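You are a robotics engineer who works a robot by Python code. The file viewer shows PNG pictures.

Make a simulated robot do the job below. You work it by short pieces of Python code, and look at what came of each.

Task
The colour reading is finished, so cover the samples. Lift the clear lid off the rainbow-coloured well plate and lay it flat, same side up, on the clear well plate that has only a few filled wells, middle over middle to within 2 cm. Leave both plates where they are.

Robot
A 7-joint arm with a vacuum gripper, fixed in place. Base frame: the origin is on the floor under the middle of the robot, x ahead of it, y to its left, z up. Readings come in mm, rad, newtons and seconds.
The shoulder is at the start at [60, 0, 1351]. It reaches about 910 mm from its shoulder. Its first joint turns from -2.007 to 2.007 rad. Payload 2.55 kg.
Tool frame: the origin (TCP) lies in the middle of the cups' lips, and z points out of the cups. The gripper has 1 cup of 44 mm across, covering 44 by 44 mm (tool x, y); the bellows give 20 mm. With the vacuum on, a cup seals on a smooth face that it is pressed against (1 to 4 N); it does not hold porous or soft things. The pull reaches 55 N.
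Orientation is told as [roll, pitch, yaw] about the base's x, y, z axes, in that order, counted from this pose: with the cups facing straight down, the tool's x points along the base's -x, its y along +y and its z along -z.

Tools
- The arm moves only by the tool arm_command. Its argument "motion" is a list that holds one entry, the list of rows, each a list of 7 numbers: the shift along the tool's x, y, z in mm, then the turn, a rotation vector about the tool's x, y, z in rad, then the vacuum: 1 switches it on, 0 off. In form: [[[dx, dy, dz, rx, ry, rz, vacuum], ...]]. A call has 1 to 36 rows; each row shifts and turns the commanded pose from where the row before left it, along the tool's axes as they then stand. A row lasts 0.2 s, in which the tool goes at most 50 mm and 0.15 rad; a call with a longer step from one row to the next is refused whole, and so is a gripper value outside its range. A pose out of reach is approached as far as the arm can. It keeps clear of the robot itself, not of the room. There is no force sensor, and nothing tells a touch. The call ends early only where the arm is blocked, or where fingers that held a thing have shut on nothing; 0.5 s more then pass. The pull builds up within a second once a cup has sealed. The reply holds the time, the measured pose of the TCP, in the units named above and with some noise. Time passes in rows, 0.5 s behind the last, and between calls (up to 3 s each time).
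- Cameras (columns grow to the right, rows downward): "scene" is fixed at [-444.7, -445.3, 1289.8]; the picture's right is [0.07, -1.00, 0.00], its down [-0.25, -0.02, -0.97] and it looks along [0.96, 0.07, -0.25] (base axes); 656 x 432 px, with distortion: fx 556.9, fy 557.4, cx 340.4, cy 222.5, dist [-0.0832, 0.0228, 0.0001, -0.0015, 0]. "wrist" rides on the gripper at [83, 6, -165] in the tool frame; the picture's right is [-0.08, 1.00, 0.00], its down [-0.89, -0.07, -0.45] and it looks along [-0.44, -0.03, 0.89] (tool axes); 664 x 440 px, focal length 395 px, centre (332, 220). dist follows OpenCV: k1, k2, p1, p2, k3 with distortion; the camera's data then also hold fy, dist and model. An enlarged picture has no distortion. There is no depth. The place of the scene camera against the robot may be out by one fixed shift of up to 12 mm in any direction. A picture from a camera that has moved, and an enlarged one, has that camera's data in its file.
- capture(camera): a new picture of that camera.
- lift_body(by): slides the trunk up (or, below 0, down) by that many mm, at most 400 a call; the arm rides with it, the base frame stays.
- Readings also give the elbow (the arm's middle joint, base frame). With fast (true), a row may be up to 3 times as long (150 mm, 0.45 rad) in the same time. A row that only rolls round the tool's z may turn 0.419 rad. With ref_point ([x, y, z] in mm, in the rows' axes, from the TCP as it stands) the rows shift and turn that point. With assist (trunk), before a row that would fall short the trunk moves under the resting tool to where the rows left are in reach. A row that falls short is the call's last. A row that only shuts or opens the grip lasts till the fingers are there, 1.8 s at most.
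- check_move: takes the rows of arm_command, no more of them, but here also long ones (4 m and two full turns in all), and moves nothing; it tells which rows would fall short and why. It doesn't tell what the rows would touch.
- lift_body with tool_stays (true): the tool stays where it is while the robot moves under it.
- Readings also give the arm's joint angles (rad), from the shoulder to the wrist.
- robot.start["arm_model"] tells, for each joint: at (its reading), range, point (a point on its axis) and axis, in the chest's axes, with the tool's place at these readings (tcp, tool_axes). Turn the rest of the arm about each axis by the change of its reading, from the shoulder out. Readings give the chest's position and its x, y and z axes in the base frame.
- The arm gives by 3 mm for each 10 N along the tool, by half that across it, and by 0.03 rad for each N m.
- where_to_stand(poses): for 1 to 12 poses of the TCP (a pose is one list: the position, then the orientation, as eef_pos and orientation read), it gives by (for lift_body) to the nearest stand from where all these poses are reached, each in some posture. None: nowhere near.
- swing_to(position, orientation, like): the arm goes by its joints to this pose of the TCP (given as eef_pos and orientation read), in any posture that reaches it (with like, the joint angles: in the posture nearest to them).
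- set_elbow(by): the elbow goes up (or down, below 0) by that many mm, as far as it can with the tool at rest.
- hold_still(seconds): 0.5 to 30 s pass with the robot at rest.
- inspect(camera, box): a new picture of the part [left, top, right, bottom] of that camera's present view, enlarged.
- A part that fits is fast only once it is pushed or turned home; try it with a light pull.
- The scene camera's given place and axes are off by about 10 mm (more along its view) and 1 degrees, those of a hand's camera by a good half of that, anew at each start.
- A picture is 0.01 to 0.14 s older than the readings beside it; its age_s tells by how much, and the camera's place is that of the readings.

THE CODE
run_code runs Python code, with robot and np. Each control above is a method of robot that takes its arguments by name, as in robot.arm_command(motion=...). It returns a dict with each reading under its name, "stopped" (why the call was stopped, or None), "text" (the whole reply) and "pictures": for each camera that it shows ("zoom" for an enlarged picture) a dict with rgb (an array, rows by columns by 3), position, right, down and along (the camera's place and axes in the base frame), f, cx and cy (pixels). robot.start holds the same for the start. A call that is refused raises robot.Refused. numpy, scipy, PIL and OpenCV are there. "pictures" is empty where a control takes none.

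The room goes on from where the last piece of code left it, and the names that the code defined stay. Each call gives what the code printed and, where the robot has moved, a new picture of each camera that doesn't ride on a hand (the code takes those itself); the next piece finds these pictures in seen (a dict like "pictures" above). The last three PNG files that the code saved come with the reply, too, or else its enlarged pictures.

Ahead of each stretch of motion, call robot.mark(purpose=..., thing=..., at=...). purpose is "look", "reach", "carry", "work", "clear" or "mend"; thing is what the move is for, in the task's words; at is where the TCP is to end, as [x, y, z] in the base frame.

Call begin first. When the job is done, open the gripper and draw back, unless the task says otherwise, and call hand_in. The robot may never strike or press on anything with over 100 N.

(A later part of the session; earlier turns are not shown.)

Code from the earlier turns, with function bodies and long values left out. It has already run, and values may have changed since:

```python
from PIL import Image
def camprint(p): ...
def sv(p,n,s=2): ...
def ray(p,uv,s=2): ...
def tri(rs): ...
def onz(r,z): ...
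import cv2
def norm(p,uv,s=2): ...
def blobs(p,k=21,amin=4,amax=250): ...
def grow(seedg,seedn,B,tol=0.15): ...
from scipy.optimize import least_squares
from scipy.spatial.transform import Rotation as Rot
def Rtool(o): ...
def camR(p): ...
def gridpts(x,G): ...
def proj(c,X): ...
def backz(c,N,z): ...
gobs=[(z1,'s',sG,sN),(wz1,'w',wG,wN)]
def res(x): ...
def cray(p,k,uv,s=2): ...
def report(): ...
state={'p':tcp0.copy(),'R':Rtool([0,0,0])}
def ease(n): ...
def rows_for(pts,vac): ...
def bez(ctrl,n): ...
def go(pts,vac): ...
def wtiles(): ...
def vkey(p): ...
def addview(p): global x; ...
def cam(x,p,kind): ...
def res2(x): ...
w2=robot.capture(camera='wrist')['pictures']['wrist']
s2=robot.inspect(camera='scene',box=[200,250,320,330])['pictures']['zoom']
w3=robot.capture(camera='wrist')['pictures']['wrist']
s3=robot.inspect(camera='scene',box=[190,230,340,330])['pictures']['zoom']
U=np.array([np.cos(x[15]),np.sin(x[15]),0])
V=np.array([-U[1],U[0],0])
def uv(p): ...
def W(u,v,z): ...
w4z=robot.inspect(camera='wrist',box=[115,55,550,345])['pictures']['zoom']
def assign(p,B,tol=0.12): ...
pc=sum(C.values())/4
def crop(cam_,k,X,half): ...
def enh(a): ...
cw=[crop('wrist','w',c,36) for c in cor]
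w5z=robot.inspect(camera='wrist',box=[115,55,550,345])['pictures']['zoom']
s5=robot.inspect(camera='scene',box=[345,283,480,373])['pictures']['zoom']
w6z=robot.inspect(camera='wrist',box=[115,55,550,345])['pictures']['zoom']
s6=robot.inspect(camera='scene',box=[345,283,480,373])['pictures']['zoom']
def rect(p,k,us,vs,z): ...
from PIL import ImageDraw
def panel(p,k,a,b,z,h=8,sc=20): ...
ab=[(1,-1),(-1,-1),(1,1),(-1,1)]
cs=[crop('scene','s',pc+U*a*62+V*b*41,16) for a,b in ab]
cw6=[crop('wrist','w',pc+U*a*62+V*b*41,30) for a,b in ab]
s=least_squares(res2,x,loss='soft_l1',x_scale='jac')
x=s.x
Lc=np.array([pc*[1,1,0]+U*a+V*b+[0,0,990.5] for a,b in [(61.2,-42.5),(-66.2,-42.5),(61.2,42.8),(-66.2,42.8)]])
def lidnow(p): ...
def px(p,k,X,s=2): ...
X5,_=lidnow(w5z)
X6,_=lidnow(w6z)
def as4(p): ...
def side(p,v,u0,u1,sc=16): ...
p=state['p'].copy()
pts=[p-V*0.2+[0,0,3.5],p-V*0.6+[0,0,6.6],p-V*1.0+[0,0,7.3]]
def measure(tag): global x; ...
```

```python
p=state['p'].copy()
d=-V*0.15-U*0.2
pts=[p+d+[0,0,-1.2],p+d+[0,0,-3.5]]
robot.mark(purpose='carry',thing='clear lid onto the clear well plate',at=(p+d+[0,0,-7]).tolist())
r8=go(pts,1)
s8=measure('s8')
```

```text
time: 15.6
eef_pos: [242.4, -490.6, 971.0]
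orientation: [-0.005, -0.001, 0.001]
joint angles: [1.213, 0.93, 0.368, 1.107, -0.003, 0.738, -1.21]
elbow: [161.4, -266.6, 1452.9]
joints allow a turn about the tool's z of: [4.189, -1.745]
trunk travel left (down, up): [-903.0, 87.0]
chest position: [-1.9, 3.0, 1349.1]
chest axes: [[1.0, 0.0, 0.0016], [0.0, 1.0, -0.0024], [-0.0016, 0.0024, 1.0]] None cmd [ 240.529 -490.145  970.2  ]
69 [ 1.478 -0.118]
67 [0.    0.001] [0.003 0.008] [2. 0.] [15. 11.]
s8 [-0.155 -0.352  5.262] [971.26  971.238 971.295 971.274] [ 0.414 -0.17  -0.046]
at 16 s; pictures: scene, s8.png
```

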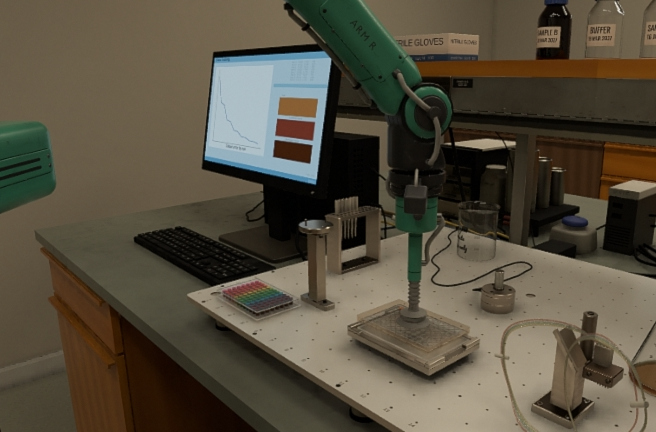

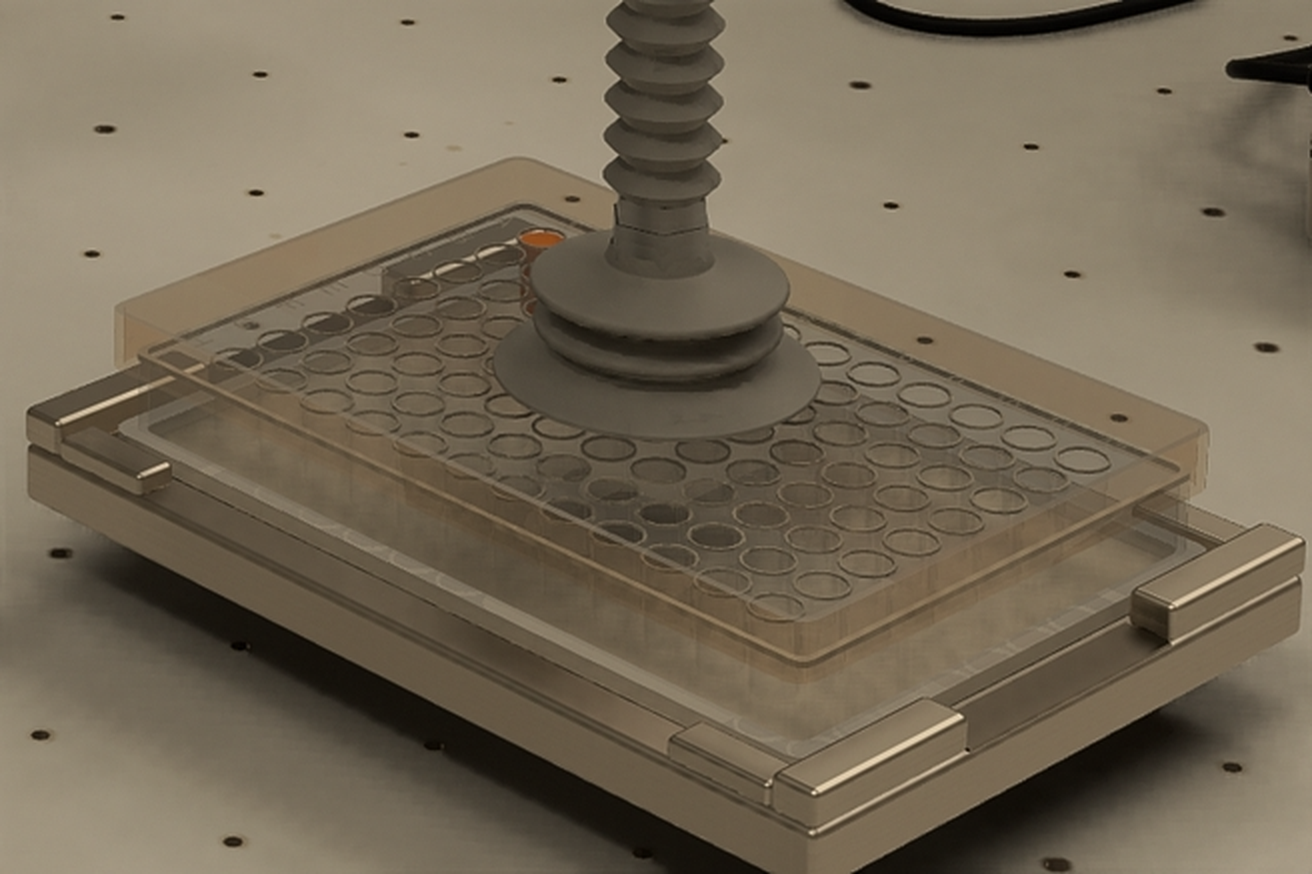

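```python
p=state['p'].copy()
pts=[p+[0,0,-2.6],p+[0,0,-4.4]]
robot.mark(purpose='carry',thing='clear lid onto the clear well plate',at=pts[-1].tolist())
r9=go(pts,1)
s9=measure('s9')
```

```text
time: 16.3
eef_pos: [242.4, -489.5, 966.7]
orientation: [-0.005, -0.001, 0.003]
joint angles: [1.213, 0.941, 0.368, 1.1, -0.003, 0.731, -1.211]
elbow: [161.1, -270.6, 1449.3]
joints allow a turn about the tool's z of: [4.189, -1.745]
trunk travel left (down, up): [-903.0, 87.0]
chest position: [-1.9, 3.0, 1349.1]
chest axes: [[1.0, 0.0, 0.0016], [0.0, 1.0, -0.0024], [-0.0016, 0.0024, 1.0]] None cmd [ 240.529 -490.145  965.8  ]
64 [ 0.819 -0.002]
62 [0.001 0.001] [0.005 0.003] [3. 0.] [15. 11.]
s9 [-0.211 -0.471  0.58 ] [966.58  966.591 966.58  966.591] [-0.003  0.089 -0.002]
at 16 s; pictures: scene, s9.png
```

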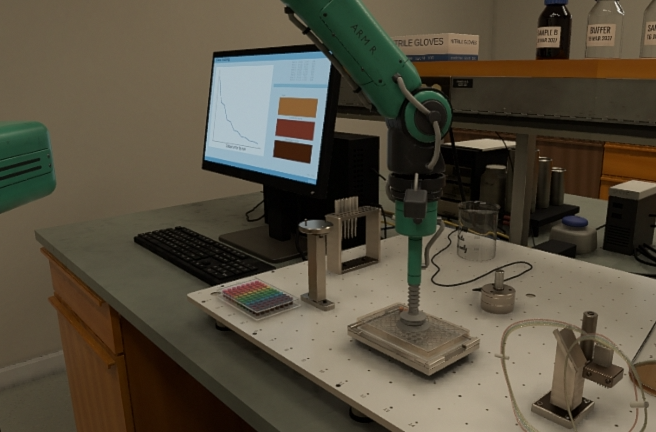

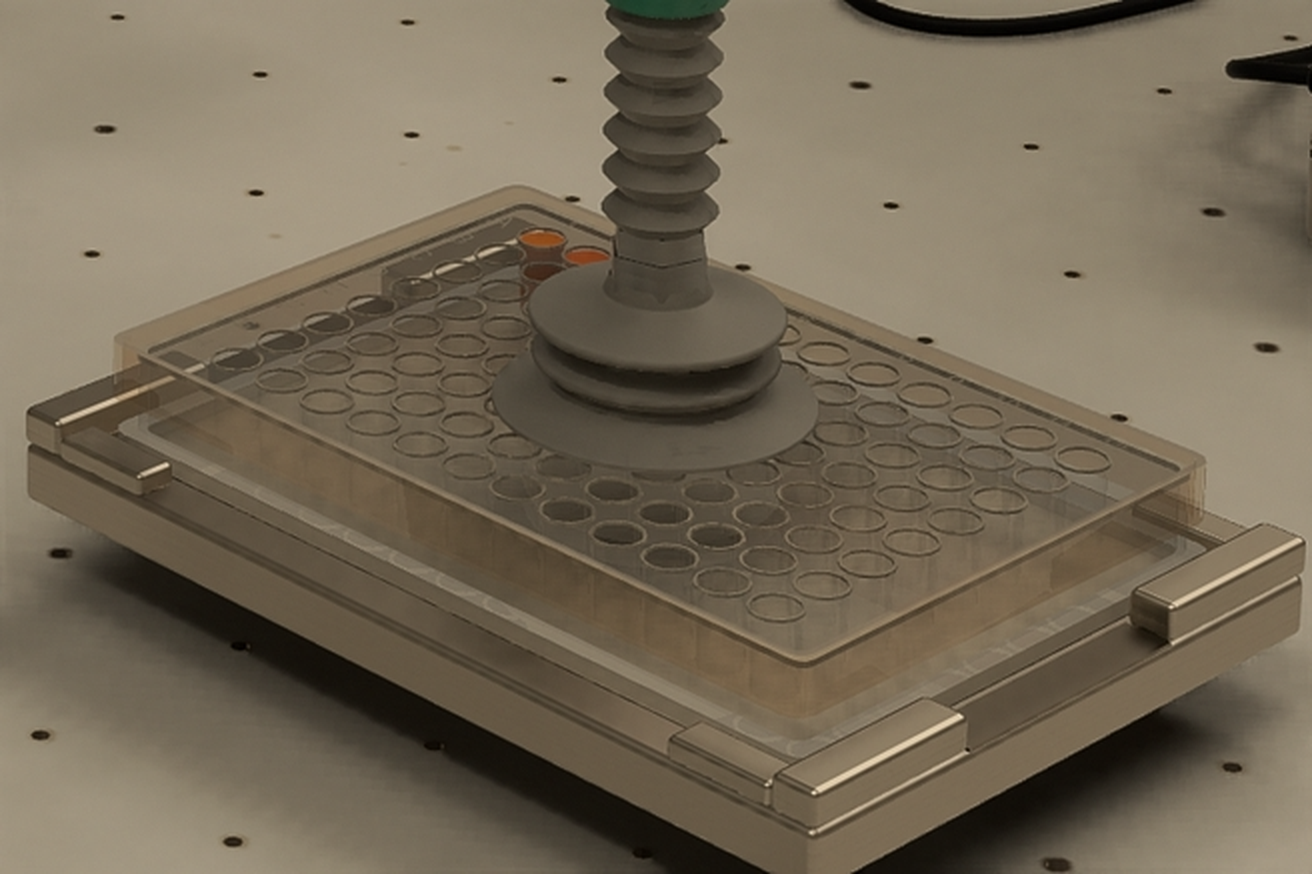

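```python
p=state['p'].copy();top=p+[0,0,135]
robot.mark(purpose='clear',thing='clear lid on the clear well plate',at=top.tolist())
pts=[p,p,p]+list(bez([p,top],8))
r10=go(pts,0)
s10=robot.inspect(camera='scene',box=[345,283,480,373])['pictures']['zoom'];sv(s10,'s10.png')
w10=robot.capture(camera='wrist')['pictures']['wrist'];sv(w10,'w10.png')
s11=robot.inspect(camera='scene',box=[205,262,314,334])['pictures']['zoom'];sv(s11,'s11.png')
```

```text
time: 19.8
eef_pos: [242.4, -489.4, 1101.1]
orientation: [-0.005, -0.001, 0.001]
joint angles: [1.215, 0.656, 0.316, 1.234, -0.002, 0.932, -1.215]
elbow: [147.0, -230.2, 1532.1]
joints allow a turn about the tool's z of: [4.189, -1.745]
trunk travel left (down, up): [-903.0, 87.0]
chest position: [0.3, -0.8, 1349.8]
chest axes: [[1.0, 0.0, 0.0], [0.0, 1.0, 0.0008], [0.0, -0.0008, 1.0]] None cmd [ 240.529 -490.145 1100.8  ]
at 20 s; pictures: scene, s10.png, w10.png, s11.png
```

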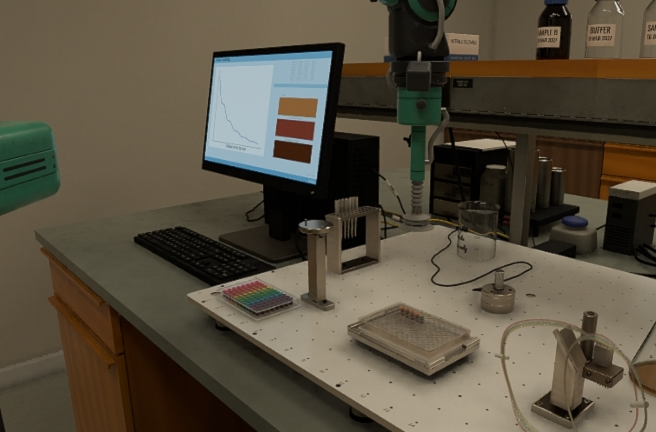

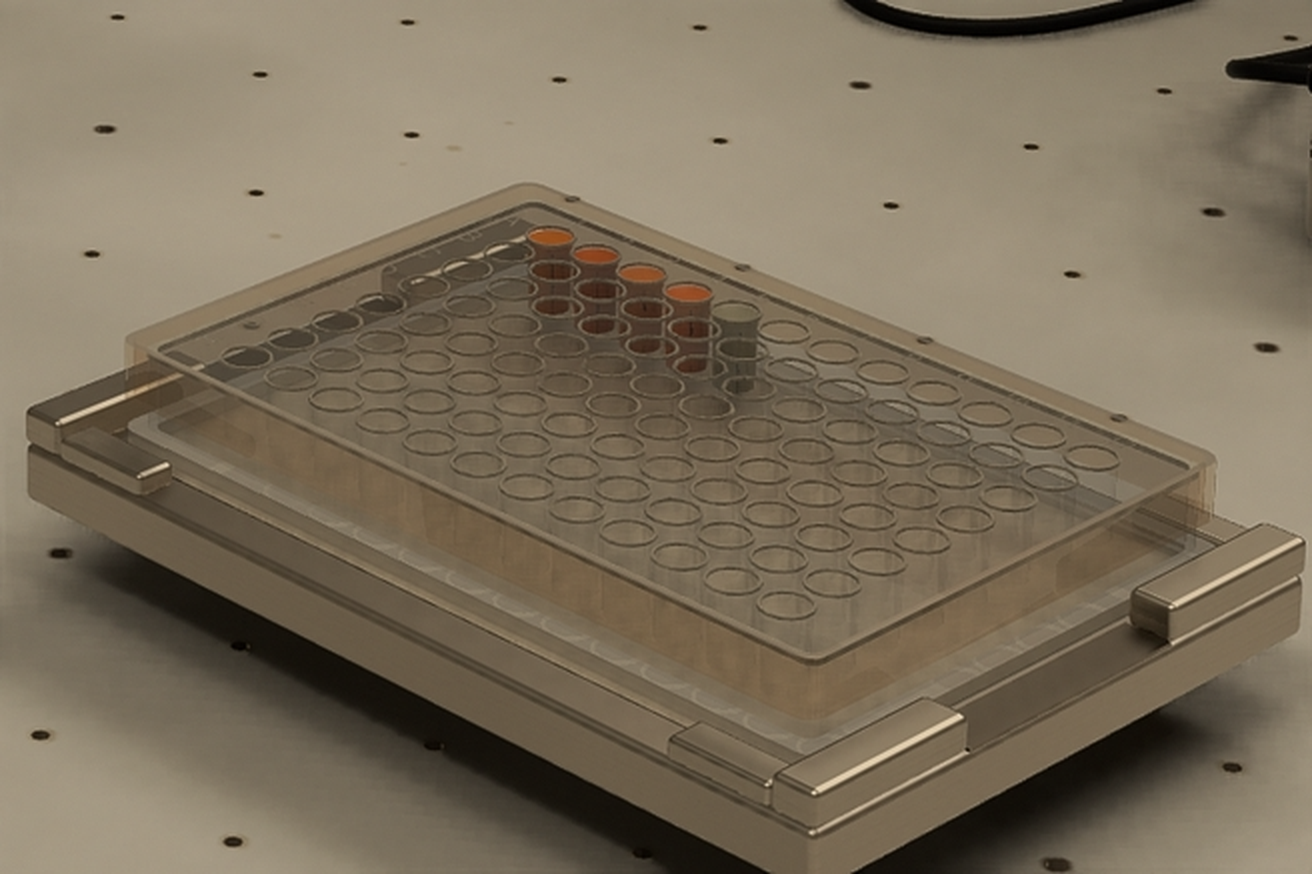

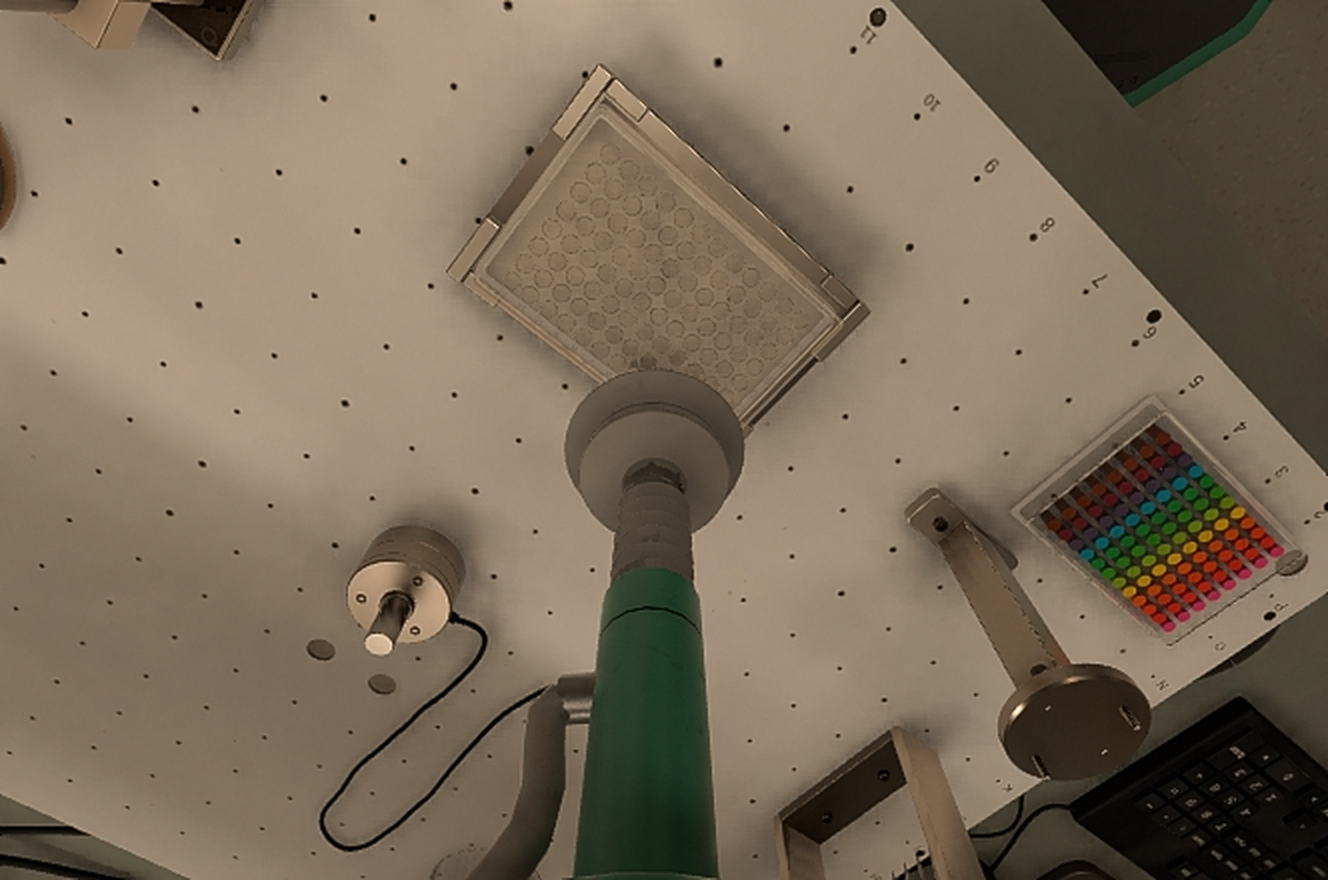

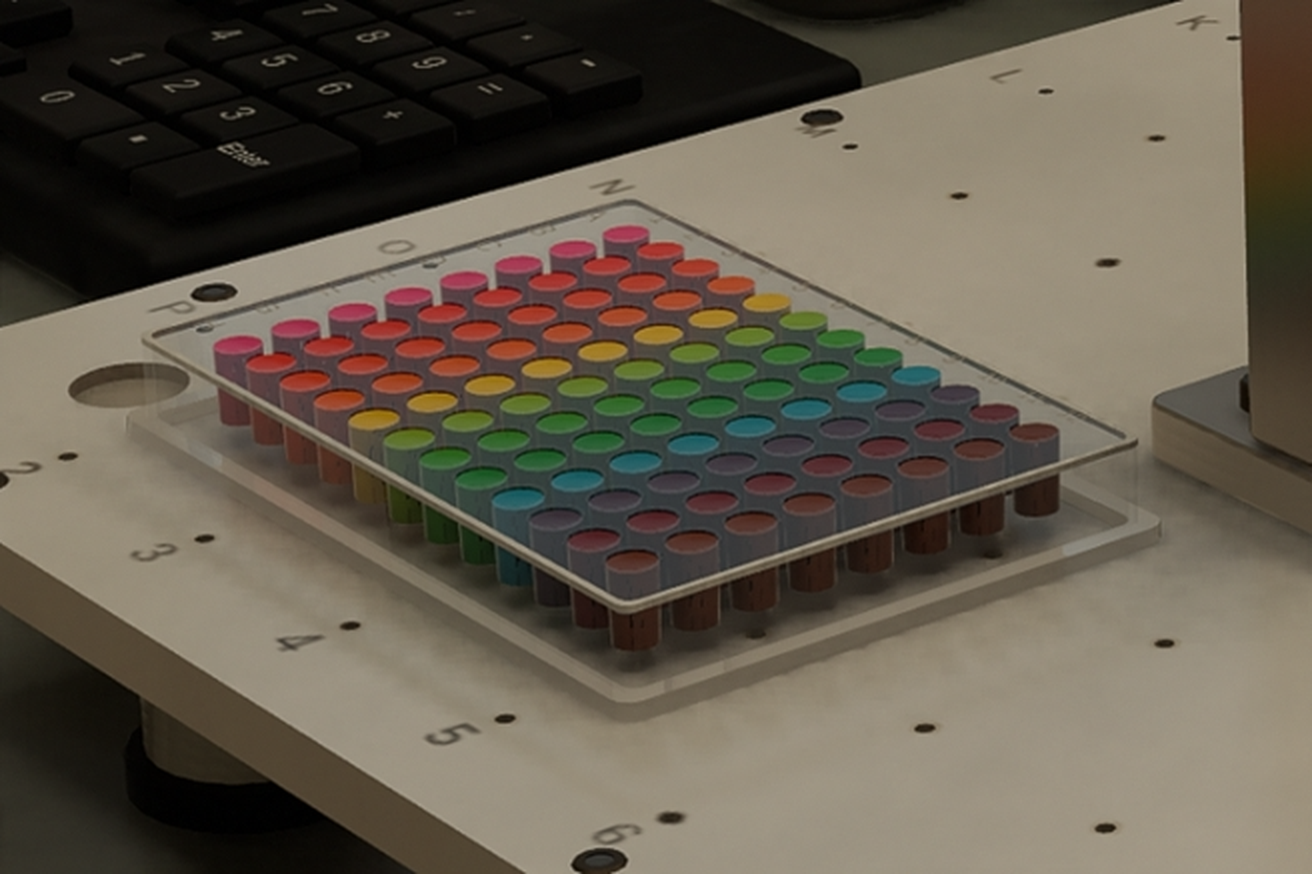

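Request:
hand_in()

```text
Handed in.
```

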